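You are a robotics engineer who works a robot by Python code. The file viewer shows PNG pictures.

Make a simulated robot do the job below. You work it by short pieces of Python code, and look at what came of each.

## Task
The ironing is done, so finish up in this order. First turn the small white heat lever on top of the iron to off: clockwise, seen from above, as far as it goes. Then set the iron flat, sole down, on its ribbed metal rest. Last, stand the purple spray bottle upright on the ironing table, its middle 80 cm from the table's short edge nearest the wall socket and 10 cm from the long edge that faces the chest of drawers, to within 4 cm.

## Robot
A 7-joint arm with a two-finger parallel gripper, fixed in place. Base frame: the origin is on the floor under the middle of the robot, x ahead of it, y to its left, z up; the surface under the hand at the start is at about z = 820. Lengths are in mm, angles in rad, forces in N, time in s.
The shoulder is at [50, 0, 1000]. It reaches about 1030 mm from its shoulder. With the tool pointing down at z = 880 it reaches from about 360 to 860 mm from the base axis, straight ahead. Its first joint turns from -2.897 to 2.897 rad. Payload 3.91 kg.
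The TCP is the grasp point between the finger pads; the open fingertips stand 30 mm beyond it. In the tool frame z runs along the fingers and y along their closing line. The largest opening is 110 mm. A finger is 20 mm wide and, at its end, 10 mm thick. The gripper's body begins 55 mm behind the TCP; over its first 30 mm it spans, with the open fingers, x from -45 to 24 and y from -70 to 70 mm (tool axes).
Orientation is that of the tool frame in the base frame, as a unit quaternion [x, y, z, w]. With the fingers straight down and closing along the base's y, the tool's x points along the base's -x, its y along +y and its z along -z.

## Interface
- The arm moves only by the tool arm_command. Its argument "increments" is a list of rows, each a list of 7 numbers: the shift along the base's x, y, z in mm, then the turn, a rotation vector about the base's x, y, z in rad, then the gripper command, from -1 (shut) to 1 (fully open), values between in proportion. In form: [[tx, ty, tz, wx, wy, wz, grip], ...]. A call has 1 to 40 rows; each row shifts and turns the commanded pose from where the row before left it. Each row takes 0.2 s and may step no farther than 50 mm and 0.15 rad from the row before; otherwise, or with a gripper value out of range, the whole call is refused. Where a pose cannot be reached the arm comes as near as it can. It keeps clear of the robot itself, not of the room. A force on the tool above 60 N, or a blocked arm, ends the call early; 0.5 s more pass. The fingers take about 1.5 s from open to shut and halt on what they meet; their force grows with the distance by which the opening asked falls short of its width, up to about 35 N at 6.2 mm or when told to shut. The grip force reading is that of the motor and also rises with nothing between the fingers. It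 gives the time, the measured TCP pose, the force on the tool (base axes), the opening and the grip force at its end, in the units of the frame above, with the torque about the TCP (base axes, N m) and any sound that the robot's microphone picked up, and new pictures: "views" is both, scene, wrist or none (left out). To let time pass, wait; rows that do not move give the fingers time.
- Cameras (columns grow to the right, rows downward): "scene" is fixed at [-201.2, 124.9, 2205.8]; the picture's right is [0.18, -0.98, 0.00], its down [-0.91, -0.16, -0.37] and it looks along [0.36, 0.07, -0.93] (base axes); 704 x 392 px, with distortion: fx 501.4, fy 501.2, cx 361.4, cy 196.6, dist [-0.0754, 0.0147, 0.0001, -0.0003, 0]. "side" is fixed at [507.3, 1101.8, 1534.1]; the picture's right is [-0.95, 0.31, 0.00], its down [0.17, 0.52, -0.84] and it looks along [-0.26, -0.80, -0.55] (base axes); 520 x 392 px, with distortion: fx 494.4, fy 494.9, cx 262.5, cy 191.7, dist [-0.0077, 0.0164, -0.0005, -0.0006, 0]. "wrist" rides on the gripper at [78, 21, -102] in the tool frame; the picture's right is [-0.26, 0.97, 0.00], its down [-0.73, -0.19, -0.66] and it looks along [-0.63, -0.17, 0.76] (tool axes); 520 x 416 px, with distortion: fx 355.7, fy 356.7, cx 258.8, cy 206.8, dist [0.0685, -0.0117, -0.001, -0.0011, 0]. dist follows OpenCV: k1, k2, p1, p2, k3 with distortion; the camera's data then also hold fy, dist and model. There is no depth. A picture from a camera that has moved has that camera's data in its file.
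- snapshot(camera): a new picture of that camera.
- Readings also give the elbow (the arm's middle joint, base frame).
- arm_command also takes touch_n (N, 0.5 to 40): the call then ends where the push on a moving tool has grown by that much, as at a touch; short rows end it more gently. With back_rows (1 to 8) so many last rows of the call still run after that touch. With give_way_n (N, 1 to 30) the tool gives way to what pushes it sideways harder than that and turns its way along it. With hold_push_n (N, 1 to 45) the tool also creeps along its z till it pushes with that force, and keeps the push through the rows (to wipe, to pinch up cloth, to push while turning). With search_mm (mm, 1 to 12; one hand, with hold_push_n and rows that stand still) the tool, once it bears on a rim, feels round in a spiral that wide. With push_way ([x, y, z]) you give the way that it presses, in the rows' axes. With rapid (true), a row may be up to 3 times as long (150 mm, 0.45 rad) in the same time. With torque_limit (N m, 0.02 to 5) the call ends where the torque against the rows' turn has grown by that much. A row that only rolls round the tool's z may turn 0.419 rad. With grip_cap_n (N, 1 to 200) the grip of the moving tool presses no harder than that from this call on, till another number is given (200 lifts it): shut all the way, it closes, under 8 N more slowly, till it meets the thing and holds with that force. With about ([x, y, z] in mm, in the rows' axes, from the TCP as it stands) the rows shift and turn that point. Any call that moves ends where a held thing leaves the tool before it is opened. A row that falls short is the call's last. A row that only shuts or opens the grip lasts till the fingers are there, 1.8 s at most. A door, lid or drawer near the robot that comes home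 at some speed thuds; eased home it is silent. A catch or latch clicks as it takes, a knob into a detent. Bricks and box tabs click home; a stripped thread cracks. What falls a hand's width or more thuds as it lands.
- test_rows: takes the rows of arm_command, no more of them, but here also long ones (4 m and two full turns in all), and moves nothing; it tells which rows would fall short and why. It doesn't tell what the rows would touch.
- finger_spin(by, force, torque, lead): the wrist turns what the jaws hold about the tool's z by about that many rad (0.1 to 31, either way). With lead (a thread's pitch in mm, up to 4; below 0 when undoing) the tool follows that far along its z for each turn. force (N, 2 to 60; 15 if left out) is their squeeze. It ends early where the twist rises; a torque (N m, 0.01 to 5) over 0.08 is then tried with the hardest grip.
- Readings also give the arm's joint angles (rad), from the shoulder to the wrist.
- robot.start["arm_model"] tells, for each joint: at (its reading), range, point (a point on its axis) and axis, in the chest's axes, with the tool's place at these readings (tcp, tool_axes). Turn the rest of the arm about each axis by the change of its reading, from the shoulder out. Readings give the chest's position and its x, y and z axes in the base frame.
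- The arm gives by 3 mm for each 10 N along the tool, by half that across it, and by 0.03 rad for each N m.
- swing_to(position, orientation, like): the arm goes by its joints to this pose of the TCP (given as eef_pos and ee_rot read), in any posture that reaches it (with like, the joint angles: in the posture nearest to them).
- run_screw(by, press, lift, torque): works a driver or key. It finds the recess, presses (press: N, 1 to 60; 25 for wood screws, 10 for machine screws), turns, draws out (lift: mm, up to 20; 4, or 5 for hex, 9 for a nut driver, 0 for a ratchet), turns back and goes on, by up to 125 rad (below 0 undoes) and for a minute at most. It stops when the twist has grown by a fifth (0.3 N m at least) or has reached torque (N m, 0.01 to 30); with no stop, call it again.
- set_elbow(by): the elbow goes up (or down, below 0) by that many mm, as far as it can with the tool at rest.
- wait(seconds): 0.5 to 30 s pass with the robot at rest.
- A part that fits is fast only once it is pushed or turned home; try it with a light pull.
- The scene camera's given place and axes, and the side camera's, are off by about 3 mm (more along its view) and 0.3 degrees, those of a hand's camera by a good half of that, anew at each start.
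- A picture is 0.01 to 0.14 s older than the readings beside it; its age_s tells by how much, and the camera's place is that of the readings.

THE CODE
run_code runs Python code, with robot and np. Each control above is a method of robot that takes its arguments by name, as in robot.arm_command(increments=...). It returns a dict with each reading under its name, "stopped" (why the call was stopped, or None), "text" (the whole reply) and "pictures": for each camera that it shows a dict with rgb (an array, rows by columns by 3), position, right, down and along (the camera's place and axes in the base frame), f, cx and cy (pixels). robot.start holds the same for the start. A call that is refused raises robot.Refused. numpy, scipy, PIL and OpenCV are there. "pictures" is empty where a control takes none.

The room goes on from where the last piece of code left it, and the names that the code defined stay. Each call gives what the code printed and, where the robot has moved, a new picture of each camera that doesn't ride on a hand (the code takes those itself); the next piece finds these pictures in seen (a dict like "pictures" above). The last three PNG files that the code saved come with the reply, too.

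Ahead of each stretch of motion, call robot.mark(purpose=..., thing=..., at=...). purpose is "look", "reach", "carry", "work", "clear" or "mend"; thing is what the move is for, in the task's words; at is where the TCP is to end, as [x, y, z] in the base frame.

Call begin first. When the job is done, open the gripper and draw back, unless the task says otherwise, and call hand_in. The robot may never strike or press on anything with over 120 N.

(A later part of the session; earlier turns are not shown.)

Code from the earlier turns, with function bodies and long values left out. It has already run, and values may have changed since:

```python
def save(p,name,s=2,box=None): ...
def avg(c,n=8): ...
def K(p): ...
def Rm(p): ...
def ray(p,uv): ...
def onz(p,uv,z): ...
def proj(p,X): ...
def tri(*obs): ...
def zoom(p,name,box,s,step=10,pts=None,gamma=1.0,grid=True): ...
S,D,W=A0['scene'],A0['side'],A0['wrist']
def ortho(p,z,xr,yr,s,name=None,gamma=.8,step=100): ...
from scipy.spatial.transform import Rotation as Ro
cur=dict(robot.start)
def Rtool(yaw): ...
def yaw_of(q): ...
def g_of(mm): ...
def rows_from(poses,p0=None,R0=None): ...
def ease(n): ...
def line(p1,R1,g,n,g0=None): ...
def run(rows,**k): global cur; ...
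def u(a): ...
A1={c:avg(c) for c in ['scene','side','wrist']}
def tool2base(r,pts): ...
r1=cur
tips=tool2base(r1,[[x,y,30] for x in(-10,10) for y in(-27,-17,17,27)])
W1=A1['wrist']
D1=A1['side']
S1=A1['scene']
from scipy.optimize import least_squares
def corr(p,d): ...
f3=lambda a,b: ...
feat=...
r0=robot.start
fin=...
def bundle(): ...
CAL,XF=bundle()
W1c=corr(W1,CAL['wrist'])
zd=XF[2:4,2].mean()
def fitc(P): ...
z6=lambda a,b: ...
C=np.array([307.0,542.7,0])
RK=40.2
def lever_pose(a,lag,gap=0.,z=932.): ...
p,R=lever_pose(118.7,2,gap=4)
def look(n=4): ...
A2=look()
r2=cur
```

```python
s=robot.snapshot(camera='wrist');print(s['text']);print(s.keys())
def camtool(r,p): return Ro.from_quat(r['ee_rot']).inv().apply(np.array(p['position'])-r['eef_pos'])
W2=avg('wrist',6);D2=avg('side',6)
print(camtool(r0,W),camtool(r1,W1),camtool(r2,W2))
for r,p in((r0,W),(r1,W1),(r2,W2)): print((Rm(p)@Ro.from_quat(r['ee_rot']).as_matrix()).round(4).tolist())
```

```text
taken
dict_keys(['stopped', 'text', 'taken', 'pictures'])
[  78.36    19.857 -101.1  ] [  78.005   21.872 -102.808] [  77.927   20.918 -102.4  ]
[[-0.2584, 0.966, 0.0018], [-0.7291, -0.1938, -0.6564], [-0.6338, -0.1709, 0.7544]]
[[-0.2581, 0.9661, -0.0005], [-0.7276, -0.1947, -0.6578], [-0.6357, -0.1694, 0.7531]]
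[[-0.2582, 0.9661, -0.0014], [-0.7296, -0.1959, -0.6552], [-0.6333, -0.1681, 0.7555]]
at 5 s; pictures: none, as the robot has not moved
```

```python
z5=lambda a,b:(120+a/5-.5,60+b/5-.5)
feat[0].append(('w',W2,z5(595,544)));feat[2].append(('w',W2,z5(602,734)))
CAL,XF=bundle()
W2c=corr(W2,CAL['wrist']);zd=XF[2:4,2].mean()
print(fitc([onz(W2c,z5(*q),zd) for q in [(540,925),(527,880),(545,825),(600,778),(690,760),(780,778),(840,820),(875,872)]]))
for n,q,z in [('OFF',(912,826),zd),('end',(925,867),zd),('wool',(675,720),zd),('silk',(822,746),zd),('split',(608,732),zd),('knob',(595,544),XF[0,2])]:
    v=onz(W2c,z5(*q),z)-C;print(n,np.degrees(np.arctan2(v[1],v[0])),np.hypot(*v[:2]))
print('knob in tool',Ro.from_quat(r2['ee_rot']).inv().apply(onz(W2c,z5(595,544),XF[0,2])-r2['eef_pos']))
_=ortho(W2c,zd,(260,360),(500,600),9,'c.png',step=10)
```

```text
rms 1.3814376735494658
[[-0.515  0.591  3.315  0.003 -0.004 -0.002]
 [ 1.944 -0.632 -1.277 -0.001 -0.     0.001]
 [-0.286 -0.634  3.291 -0.001 -0.001 -0.004]] [-0.588  0.692 -0.306]
[[ 287.038  577.943  913.89 ]
 [ 331.393  517.137  940.24 ]
 [ 292.076  559.492  915.993]
 [ 290.849  527.515  914.995]
 [ 189.201  451.99   833.002]
 [ 343.582  476.292  865.888]
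 [ 374.006  474.667  937.377]
 [ 362.398  444.075  878.216]
 [ 244.713  603.667  827.902]
 [  -5.641  638.096  832.255]
 [ -98.434  541.891  836.232]
 [ 547.808  438.309 1042.682]
 [ 592.865  394.253 1047.241]]
(array([305.467, 542.574]), np.float64(16.523396405265874))
OFF 40.59031703566008 20.373815955306352
end 24.587472764315432 20.427846616983462
wool 115.33450136707388 21.899340774009563
silk 78.4447864342025 20.838952868506194
split 131.237101654084 22.368173762438946
knob 120.29818927413736 40.62838416488707
knob in tool [-4.502 -9.455 21.21 ]
at 5 s; pictures: c.png
```

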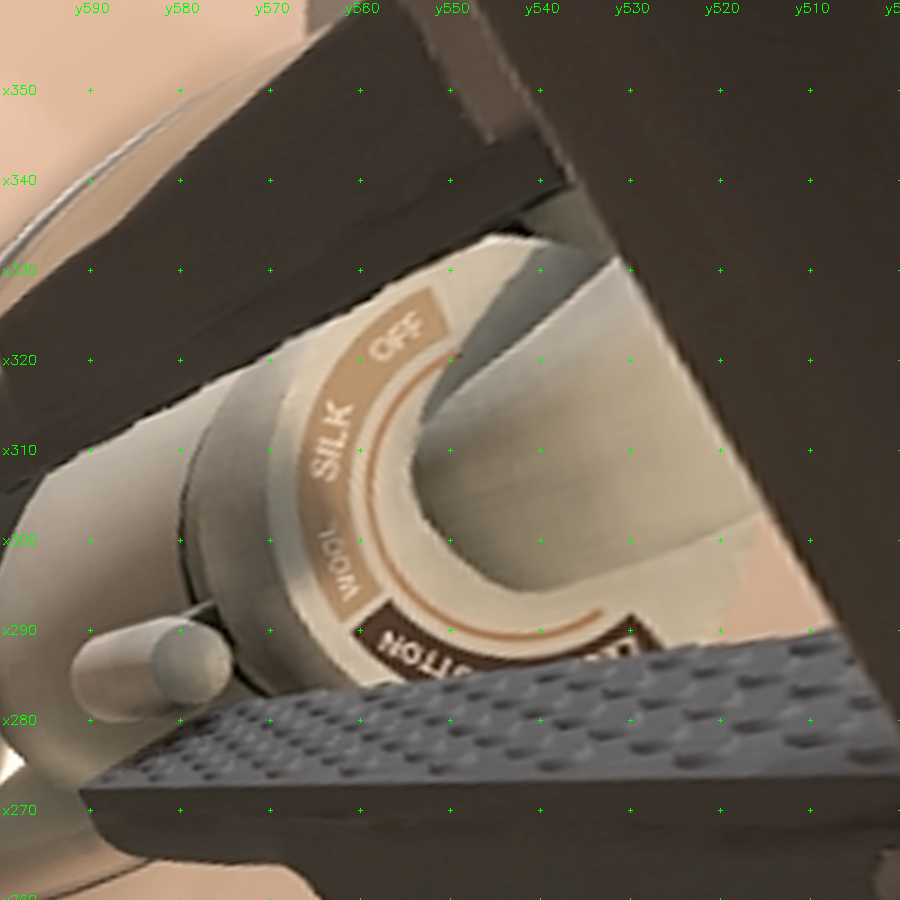

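```python
C=np.array([306.2,542.6,0]);RK=40.3
angs=[120.5,117,112,106,100,94,88,82,76,70,64,58,53,48,44,41,38,36]
lagf=lambda a: 1+14*(120-a)/84
poses=[(*lever_pose(a,lagf(a),z=932.5),g_of(34)) for a in angs]
rows=rows_from(poses);print(np.array(rows)[:3]);print(robot.test_rows(increments=rows)['text'])
robot.mark(purpose='work',thing='small white heat lever on the iron',at=[float(v) for v in poses[-1][0]])
run(rows,touch_n=3.5)
A3=look();r3=cur
zoom(A3['wrist'],'a.png',(120,60,400,300),5,step=20,gamma=.7,pts=[XF[0],XF[2],XF[3]])
zoom(A3['side'],'b.png',(180,250,340,380),8,gamma=.8)
_=ortho(A3['wrist'],zd,(270,370),(510,610),9,'c.png',step=10)
```

```text
[[ 1.299  0.893 -2.6    0.     0.     0.009 -0.382]
 [ 2.66   0.771  0.     0.     0.    -0.051 -0.382]
 [ 3.879  0.825  0.     0.     0.    -0.073 -0.382]]
every row is in reach
time_s: 9.1
eef_pos: [351.7, 562.8, 932.0]
ee_rot: [0.903, 0.429, 0.002, 0.0]
ft_force: [-1.2, 2.2, 0.2]
wrist_torque: [0.02, 0.03, -0.04]
finger_gap: 34.3
gripper_force: 0.8
joint angles: [-1.499, 0.71, -0.637, 1.511, 0.457, 1.066, 3.011]
elbow: [95.7, 298.8, 1297.9]
joints allow a turn about the tool's z of: [0.349, -6.283]
chest position: [0.2, 1.0, 1000.3]
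chest axes: [[1.0, 0.0, 0.0], [0.0, 1.0, -0.0001], [0.0, 0.0001, 1.0]]
yaw 50.82
at 9 s; pictures: scene, side, a.png, b.png, c.png
```

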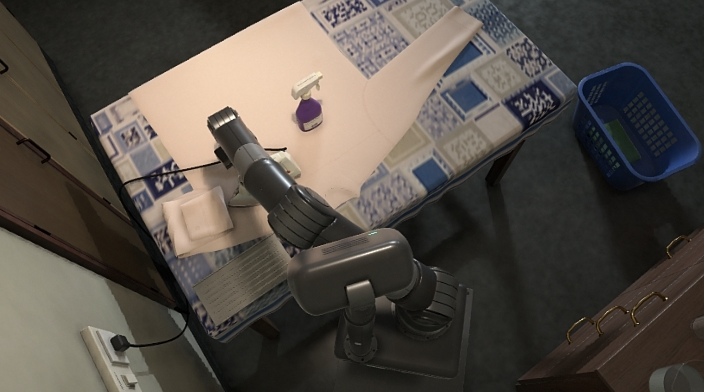

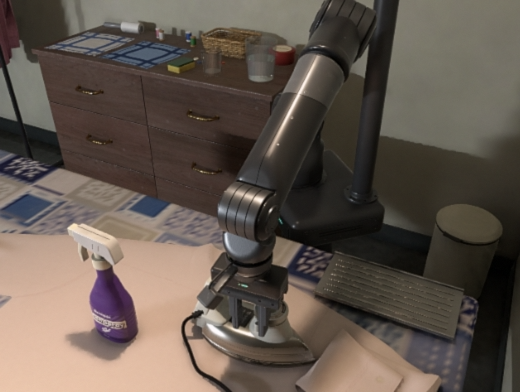

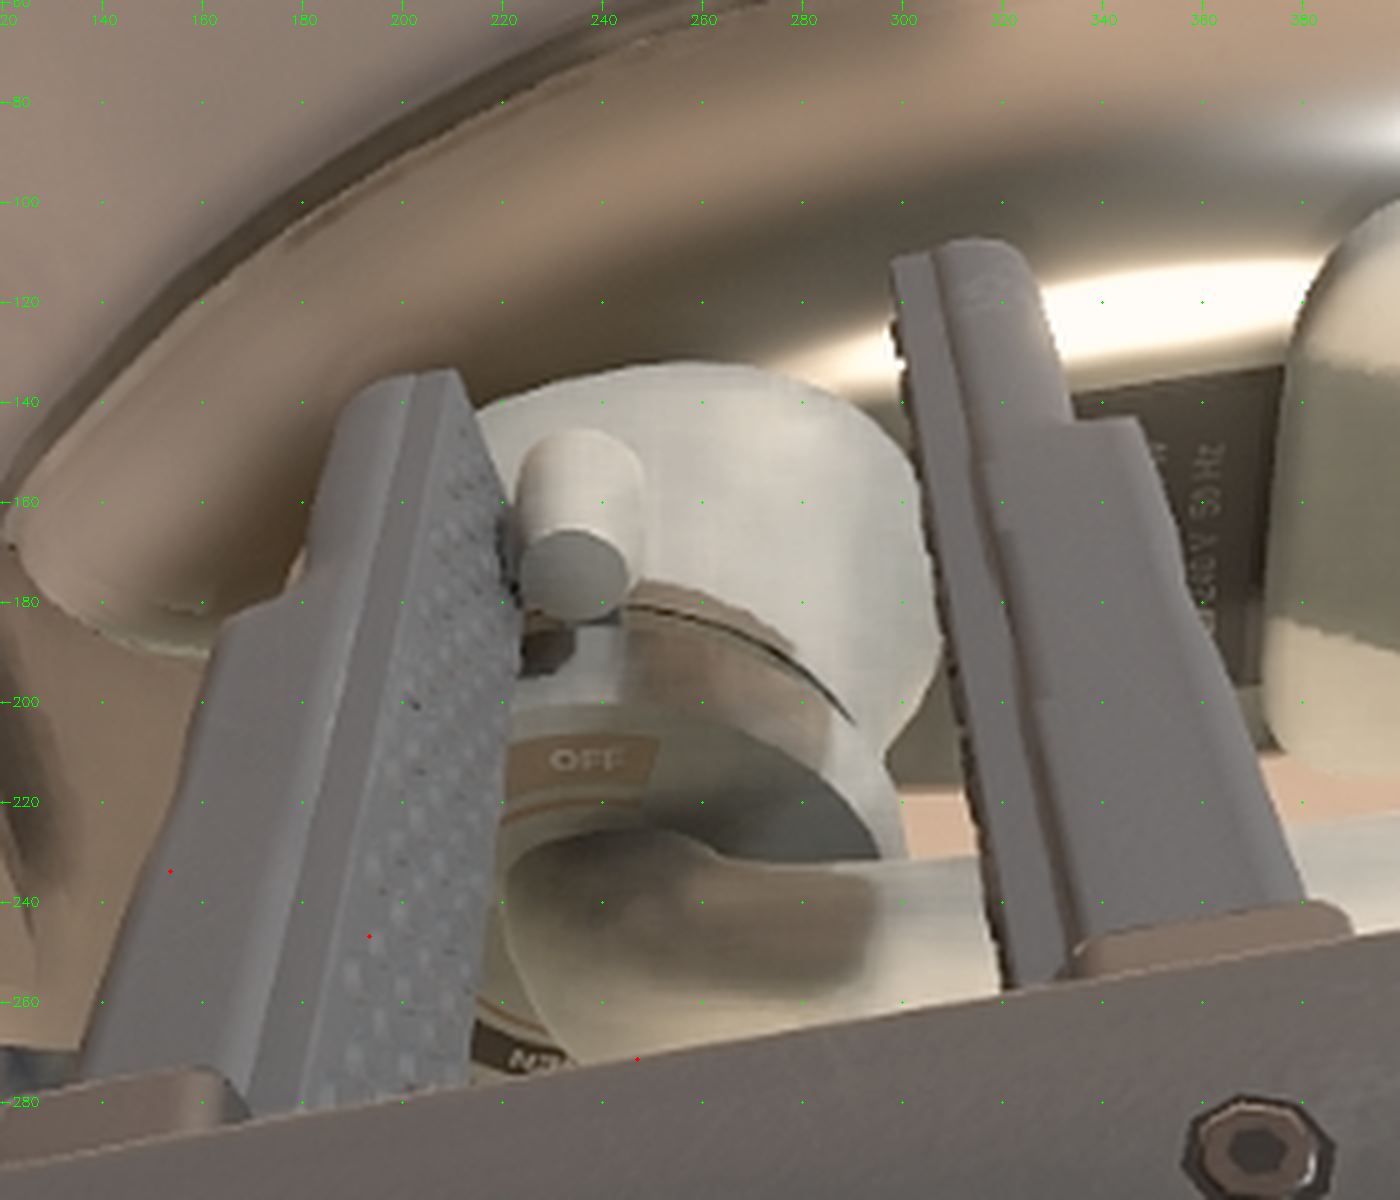

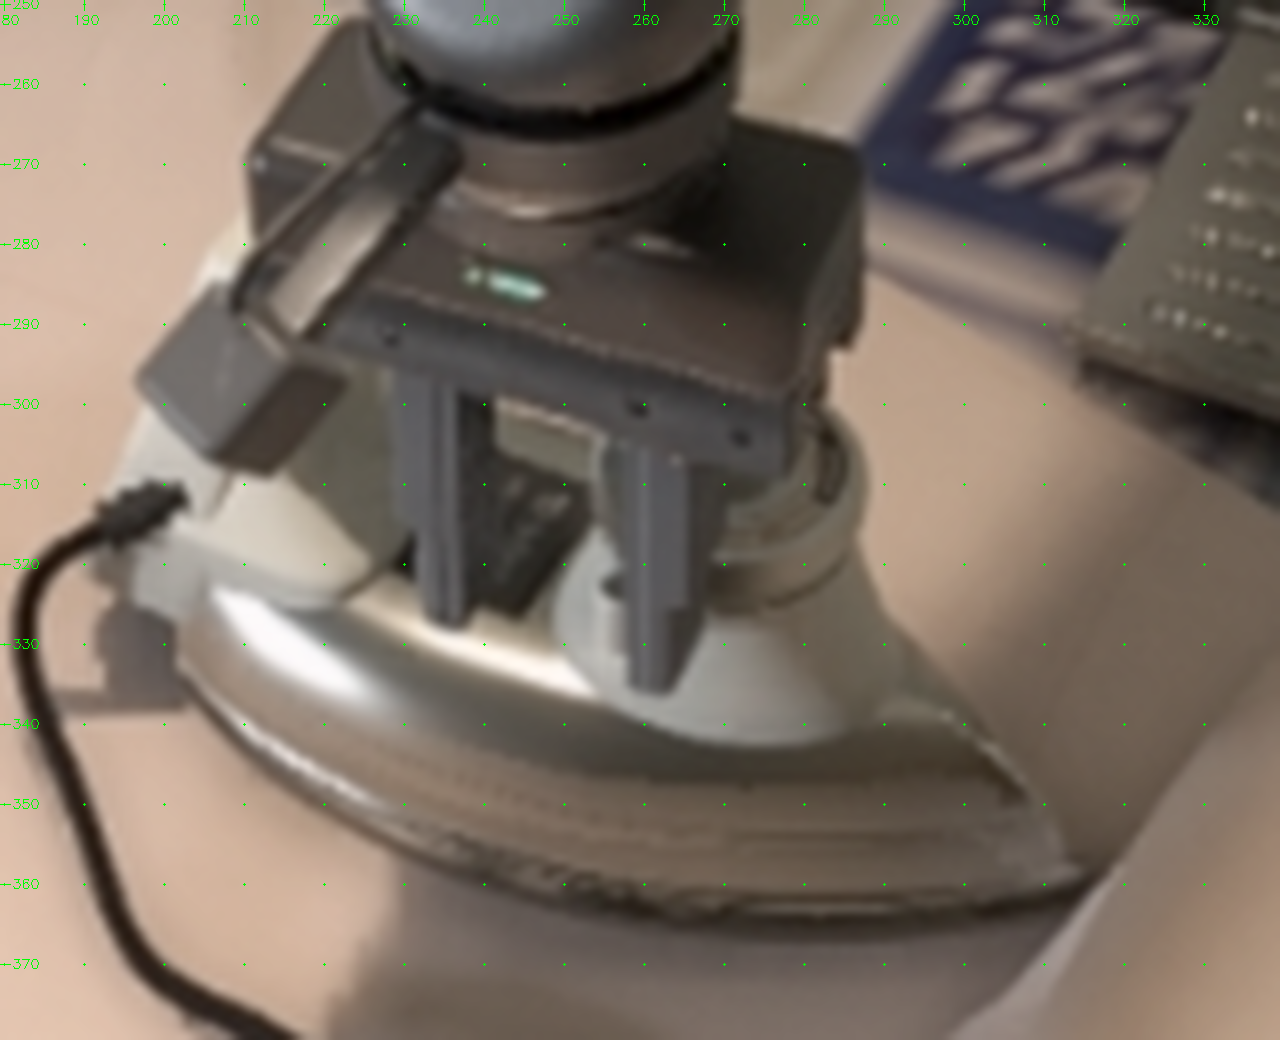

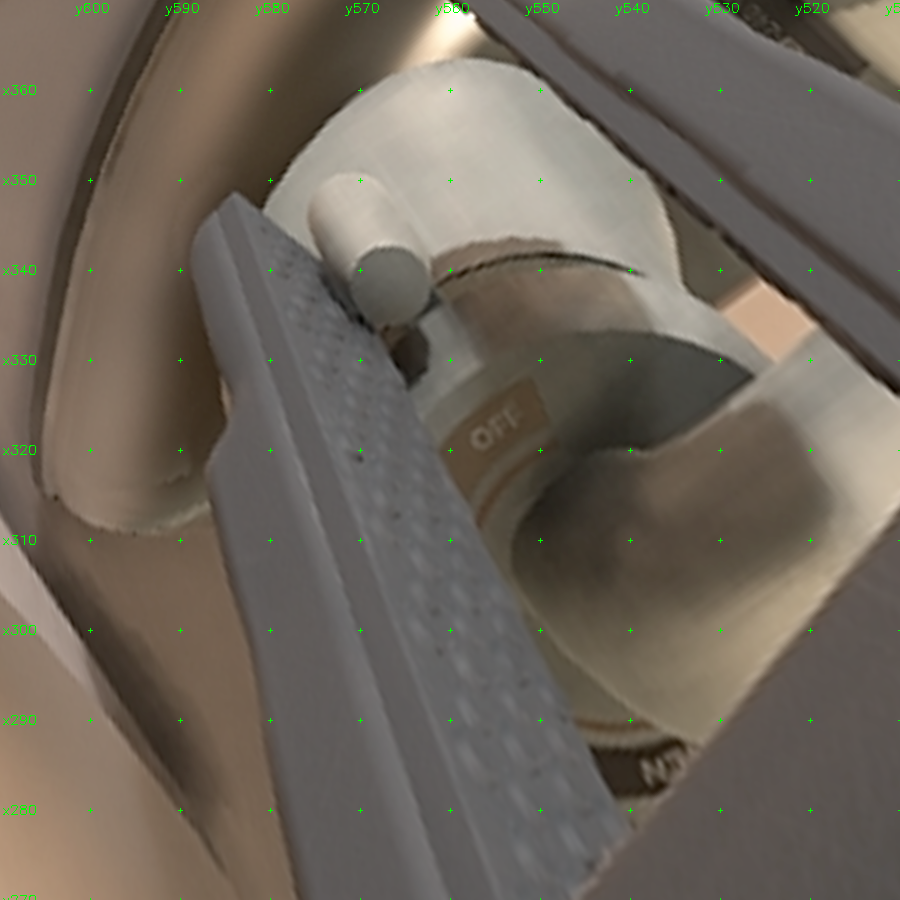

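```python
poses=[(*lever_pose(a,l,z=932.3),g_of(34)) for a,l in [(34.5,15.5),(33,16),(31.5,16.5),(30,17),(28.5,17.5)]]
rows=rows_from(poses);print(np.array(rows))
robot.mark(purpose='work',thing='small white heat lever on the iron',at=[float(v) for v in poses[-1][0]])
run(rows,touch_n=3)
A4=look();r4=cur
zoom(A4['wrist'],'a.png',(120,60,400,300),5,step=20,gamma=.7)
zoom(A4['side'],'b.png',(180,250,340,380),8,gamma=.8)
_=ortho(A4['wrist'],zd,(270,370),(510,610),9,'c.png',step=10)
```

```text
[[-0.241 -1.608  0.3   -0.002  0.004 -0.014 -0.382]
 [ 0.51  -1.087  0.     0.     0.    -0.017 -0.382]
 [ 0.484 -1.101  0.     0.     0.    -0.017 -0.382]
 [ 0.456 -1.114  0.     0.     0.    -0.017 -0.382]
 [ 0.429 -1.126  0.     0.     0.    -0.017 -0.382]]
time_s: 10.9
eef_pos: [351.1, 555.9, 932.1]
ee_rot: [0.915, 0.404, 0.0, 0.0]
ft_force: [-0.1, 0.1, 0.6]
wrist_torque: [0.02, 0.03, 0.04]
finger_gap: 33.9
gripper_force: 0.4
joint angles: [-1.562, 0.737, -0.744, 1.525, 0.538, 1.091, 3.005]
elbow: [80.1, 307.2, 1292.7]
joints allow a turn about the tool's z of: [0.349, -6.283]
chest position: [0.2, 1.0, 1000.3]
chest axes: [[1.0, 0.0, 0.0], [0.0, 1.0, -0.0001], [0.0, 0.0001, 1.0]]
stopped in row 5: the force on the tool changed by as much as was asked; the commanded pose now lies on the row's line, as far along as the tool got
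yaw 47.65
at 11 s; pictures: scene, side, a.png, b.png, c.png
```

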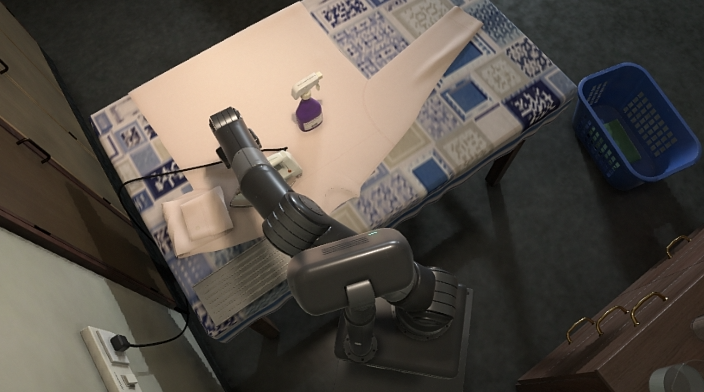

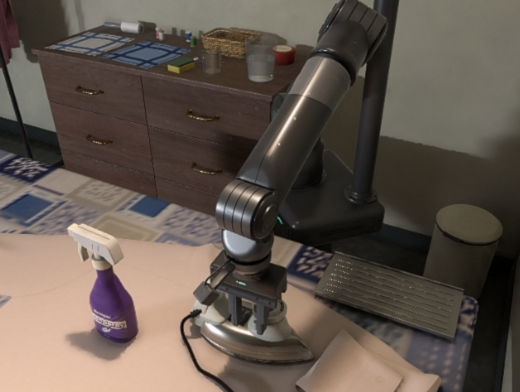

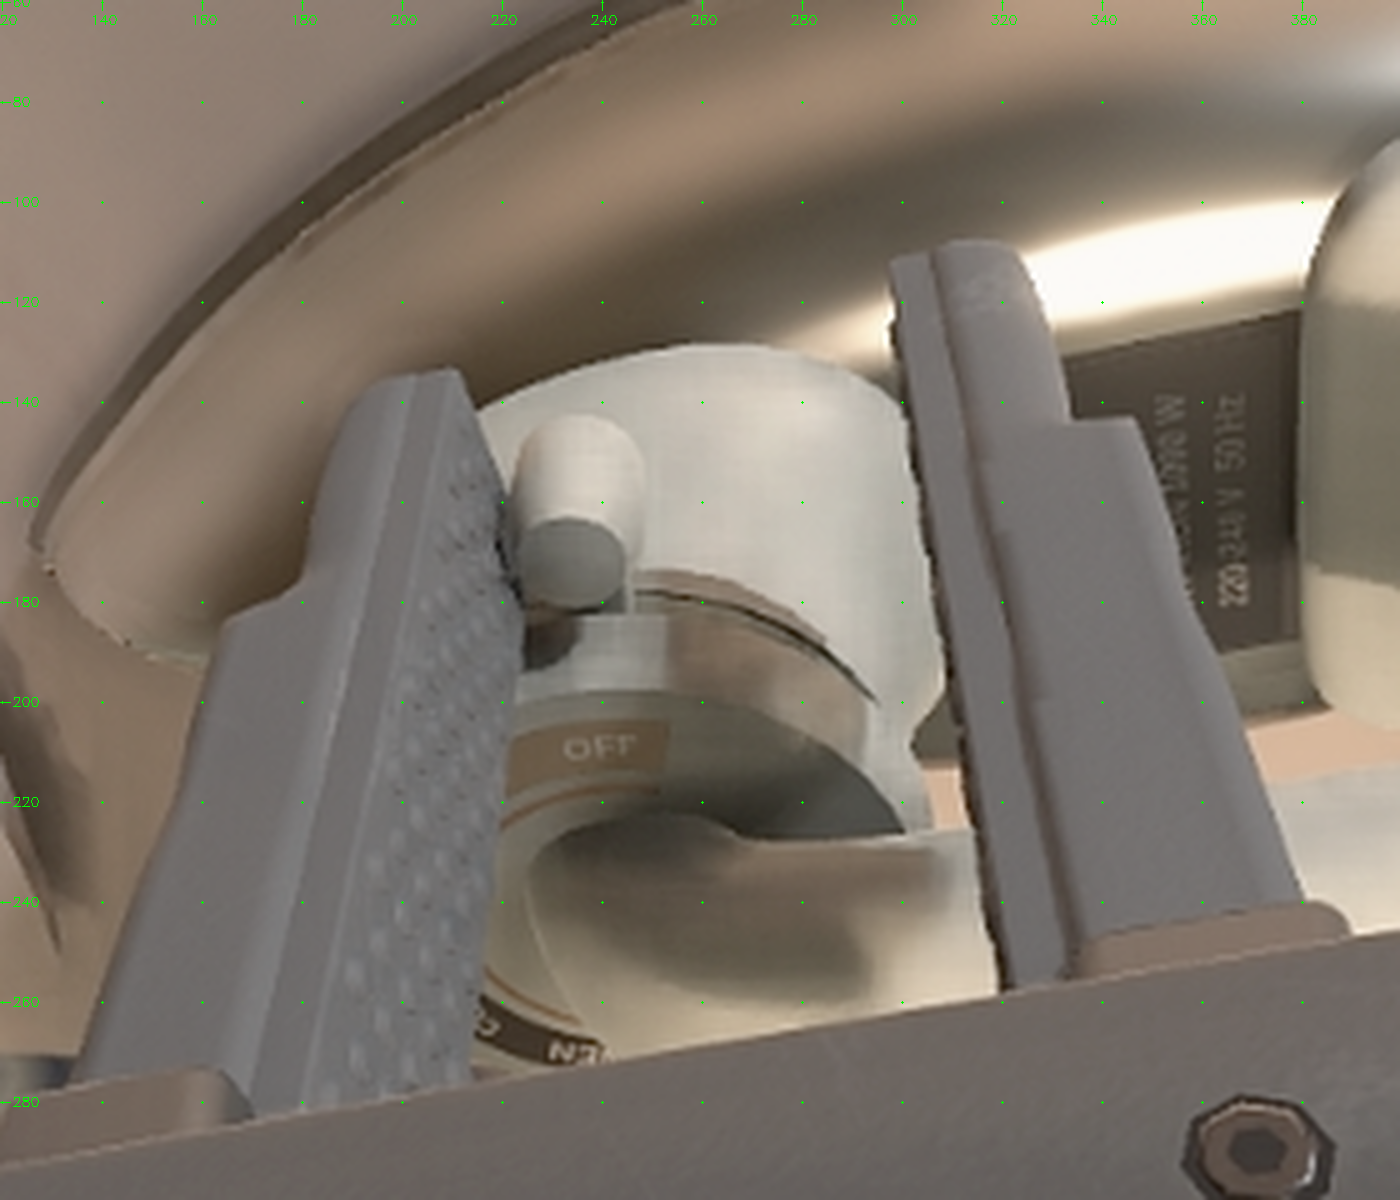

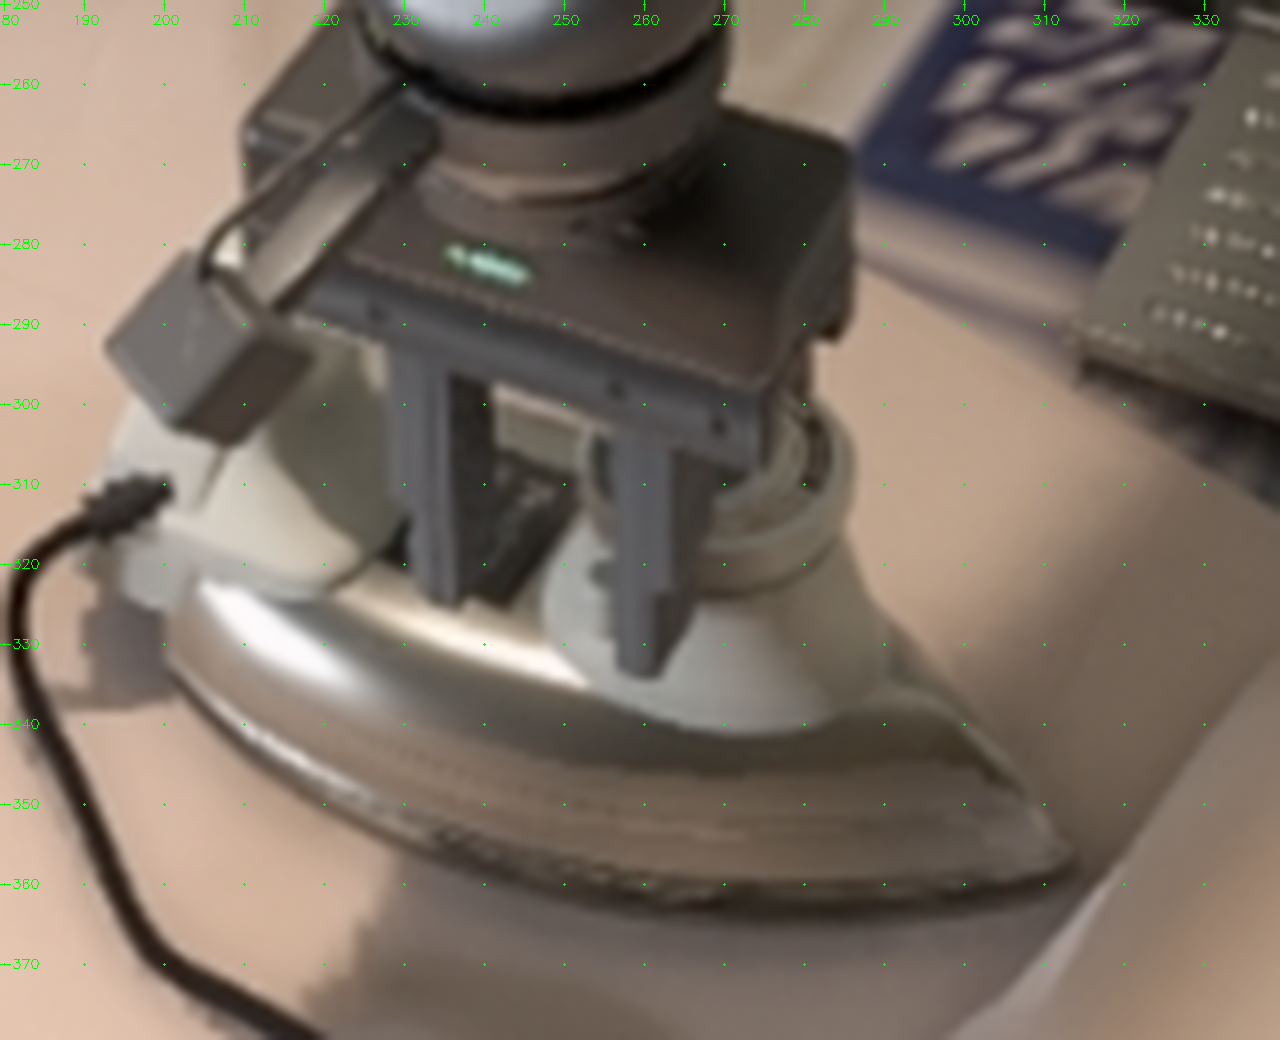

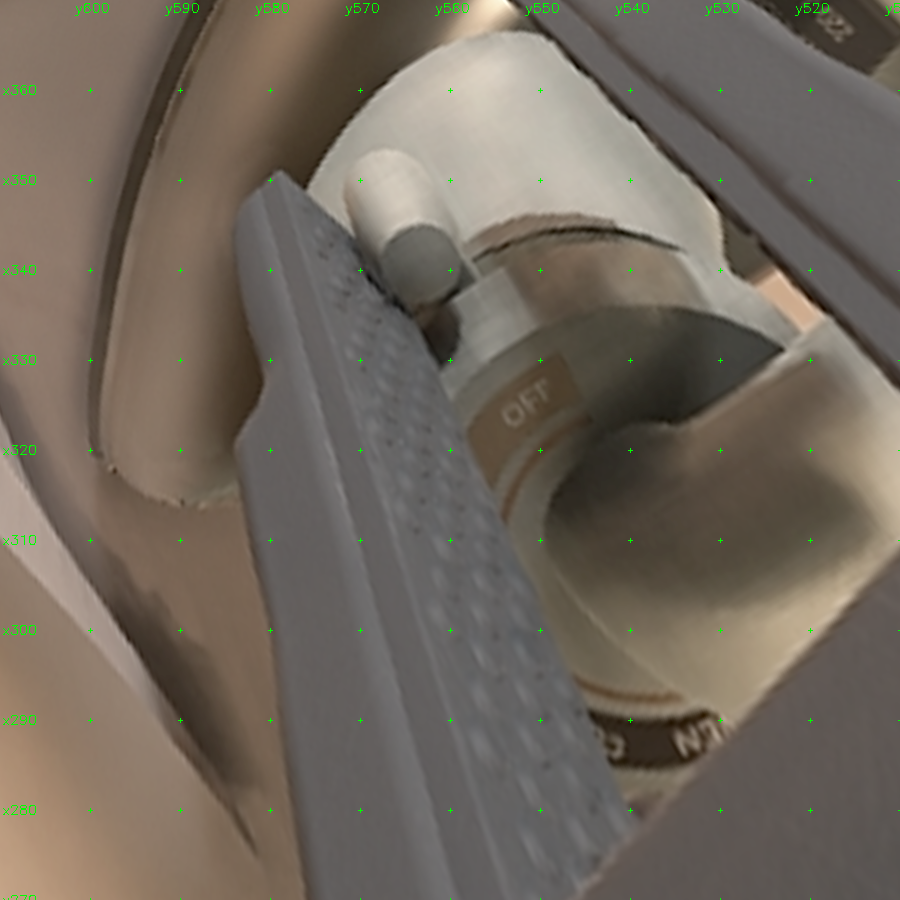

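```python
Sc,Dc,Wc=corr(S,CAL['scene']),corr(D,CAL['side']),corr(W,CAL['wrist'])
C0=np.array([306.2,542.6,0]);H=135.2
def iron0(X): v=np.array(X)-C0; return np.array([v@u(H),v@u(H+90),X[2]])
print('tip',iron0(XF[8]),'groove',iron0(XF[1]),iron0(XF[6]))
print('sole rear right',iron0(onz(Dc,(202.7,333),827)),'rear left',iron0(onz(Sc,(293.5,180.5),825)))
print('heel corner left',iron0(tri((Sc,(300,171.5)),(Wc,f3(762,232)))[0]))
for uv in [(240,207.5),(250,206.5),(260,204.3),(270,200.5),(280,194.5),(288,187.5)]: print(iron0(onz(Sc,uv,824)))
for uv in [(300,366),(280,367),(260,365.5),(240,361),(220,351),(210,343)]: print(iron0(onz(Dc,uv,823)))
rc=np.array([XF[4],XF[9],XF[10],onz(Dc,(334.5,250.5),834.5)]);print(rc,rc.mean(0))
for i in range(4):
    v=rc[(i+1)%4]-rc[i];print(np.linalg.norm(v),np.degrees(np.arctan2(v[1],v[0])))
W1c=corr(W1,CAL['wrist'])
_=ortho(W1c,826,(100,420),(380,680),4,'a.png',step=20)
_=ortho(corr(S1,CAL['scene']),830,(-250,500),(300,1000),1.8,'b.png',step=50)
```

```text
tip [ 86.659  -0.006 827.902] groove [-35.818   0.316 940.24 ] [-95.981   0.425 937.377]
sole rear right [-121.277  -37.919  827.   ] rear left [-115.872   41.548  825.   ]
heel corner left [-144.337   37.184  844.728]
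[ 59.802  22.896 824.   ]
[ 33.926  37.335 824.   ]
[  6.102  48.509 824.   ]
[-24.424  55.353 824.   ]
[-58.808  56.223 824.   ]
[-90.314  50.877 824.   ]
[ 64.543 -20.772 823.   ]
[ 34.792 -38.103 823.   ]
[  2.853 -50.838 823.   ]
[-32.284 -58.22  823.   ]
[-74.144 -55.601 823.   ]
[-99.277 -48.556 823.   ]
[[189.201 451.99  833.002]
 [ -5.641 638.096 832.255]
 [-98.434 541.891 836.232]
 [ 95.189 352.821 834.5  ]] [ 45.079 496.2   833.997]
269.4422570526301 136.31361141957538
133.72297966189768 -133.96606093027546
270.63042933279064 -44.31837585985522
136.65640814879907 46.52945143603928
at 11 s; pictures: a.png, b.png
```

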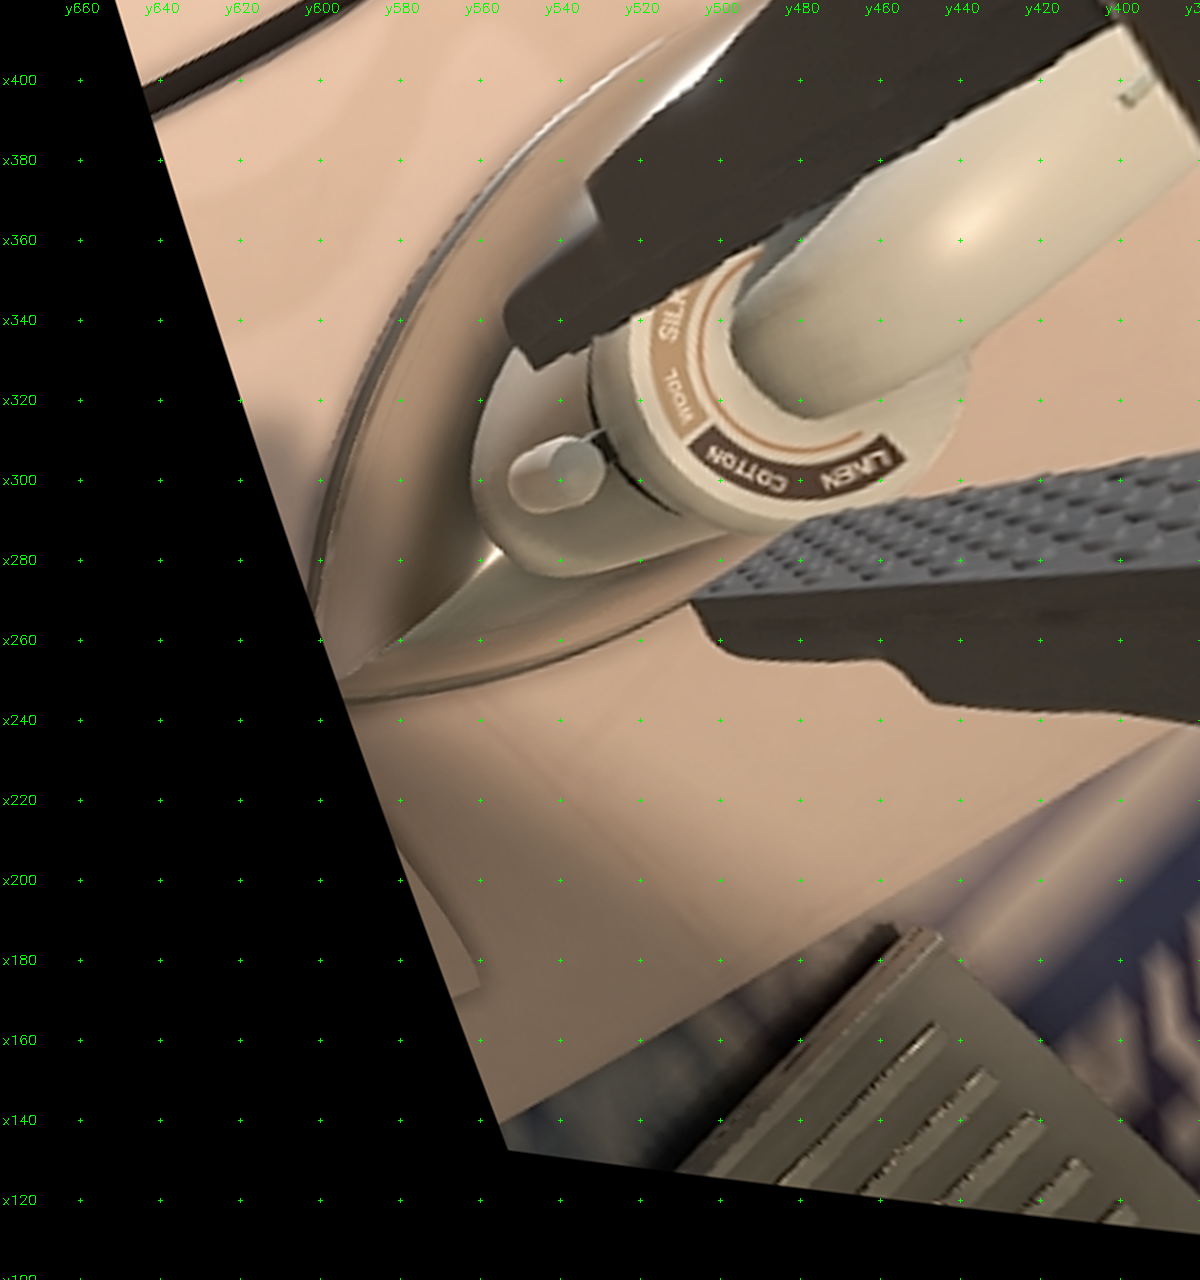

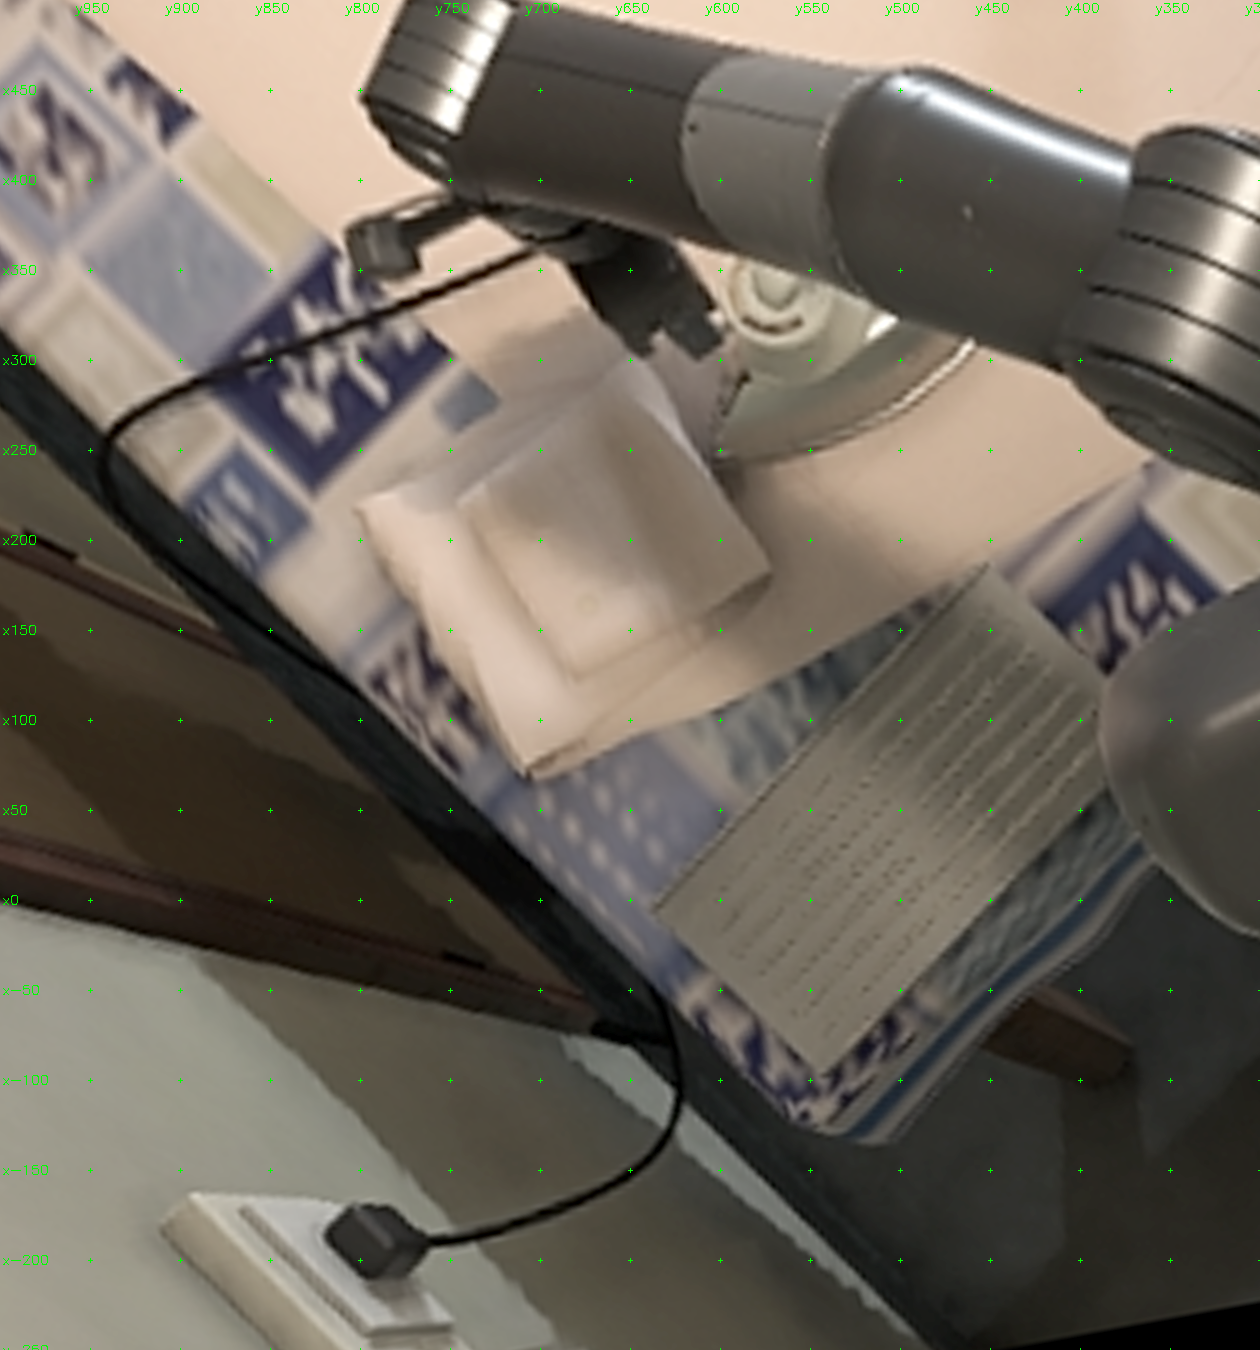

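```python
from scipy.interpolate import PchipInterpolator
def spline(keys):
    # keys: (row, x,y,z,yaw,gap_mm); starts at the current pose
    k=np.array([[0,*cur['eef_pos'],yaw_of(cur['ee_rot']),keys[0][5]]]+[list(q) for q in keys],float)
    k=np.vstack([k[:1]-[1,0,0,0,0,0],k,k[-1:]+[1,0,0,0,0,0]])
    f=PchipInterpolator(k[:,0],k[:,1:]);V=f(np.arange(1,int(keys[-1][0])+1))
    return [(v[:3],Rtool(v[3]),g_of(v[4])) for v in V],V
C=np.array([308.7,539.0,0]);H=135.0
G=C-46*u(H)+[0,0,936];print(G)
p=np.array(cur['eef_pos']);b=p+4*u(138)+1*u(48)
poses,V=spline([(1,b[0],b[1],935,48,38),(3,b[0],b[1],970,50,50),(5,b[0]-1,b[1]-4,991,60,60),(10,344,530,996,97,60),(15,G[0],G[1]+2,984,131,60),(17,G[0],G[1],964,135,60),(21,*G,135,60)])
print(V);rows=rows_from(poses);print(np.abs(np.array(rows)).max(0));print(robot.test_rows(increments=rows)['text'])
robot.mark(purpose='reach',thing='iron',at=[float(v) for v in G])
run(rows)
A5=look();r5=cur
zoom(A5['wrist'],'a.png',(0,0,520,330),3,step=50,gamma=.7)
zoom(A5['side'],'b.png',(180,230,340,380),8,gamma=.8)
_=ortho(A5['wrist'],zd,(270,380),(480,590),9,'c.png',step=10)
```

```text
[341.227 506.473 936.   ]
[[348.797 559.32  935.     48.     38.   ]
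 [348.797 559.32  950.371  48.708  42.636]
 [348.797 559.32  970.     50.     50.   ]
 [348.443 557.995 983.264  53.965  56.364]
 [347.797 555.32  991.     60.     60.   ]
 [347.129 551.703 992.845  66.431  60.   ]
 [346.346 546.697 994.251  73.803  60.   ]
 [345.517 540.967 995.234  81.661  60.   ]
 [344.711 535.18  995.811  89.545  60.   ]
 [344.    530.    996.     97.     60.   ]
 [343.301 525.021 995.431 104.613  60.   ]
 [342.562 519.787 993.812 112.694  60.   ]
 [341.895 514.89  991.279 120.369  60.   ]
 [341.413 510.921 987.963 126.763  60.   ]
 [341.227 508.473 984.    131.     60.   ]
 [341.227 507.1   975.039 133.717  60.   ]
 [341.227 506.473 964.    135.     60.   ]
 [341.227 506.473 954.9   135.     60.   ]
 [341.227 506.473 945.8   135.     60.   ]
 [341.227 506.473 938.8   135.     60.   ]
 [341.227 506.473 936.    135.     60.   ]]
[ 2.303  5.788 19.629  0.     0.     0.141  0.309]
every row is in reach
time_s: 15.6
eef_pos: [342.5, 510.3, 935.0]
ee_rot: [0.386, 0.922, 0.001, 0.004]
ft_force: [-0.3, -0.1, -0.1]
wrist_torque: [0.01, 0.01, -0.01]
finger_gap: 60.3
gripper_force: 0.2
joint angles: [-1.44, 0.567, -0.525, 1.693, 0.33, 0.965, 1.588]
elbow: [101.5, 249.7, 1336.8]
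joints allow a turn about the tool's z of: [1.92, -5.585]
chest position: [0.2, 1.0, 1000.3]
chest axes: [[1.0, 0.0, 0.0], [0.0, 1.0, -0.0001], [0.0, 0.0001, 1.0]]
yaw 134.57
at 16 s; pictures: scene, side, a.png, b.png, c.png
```

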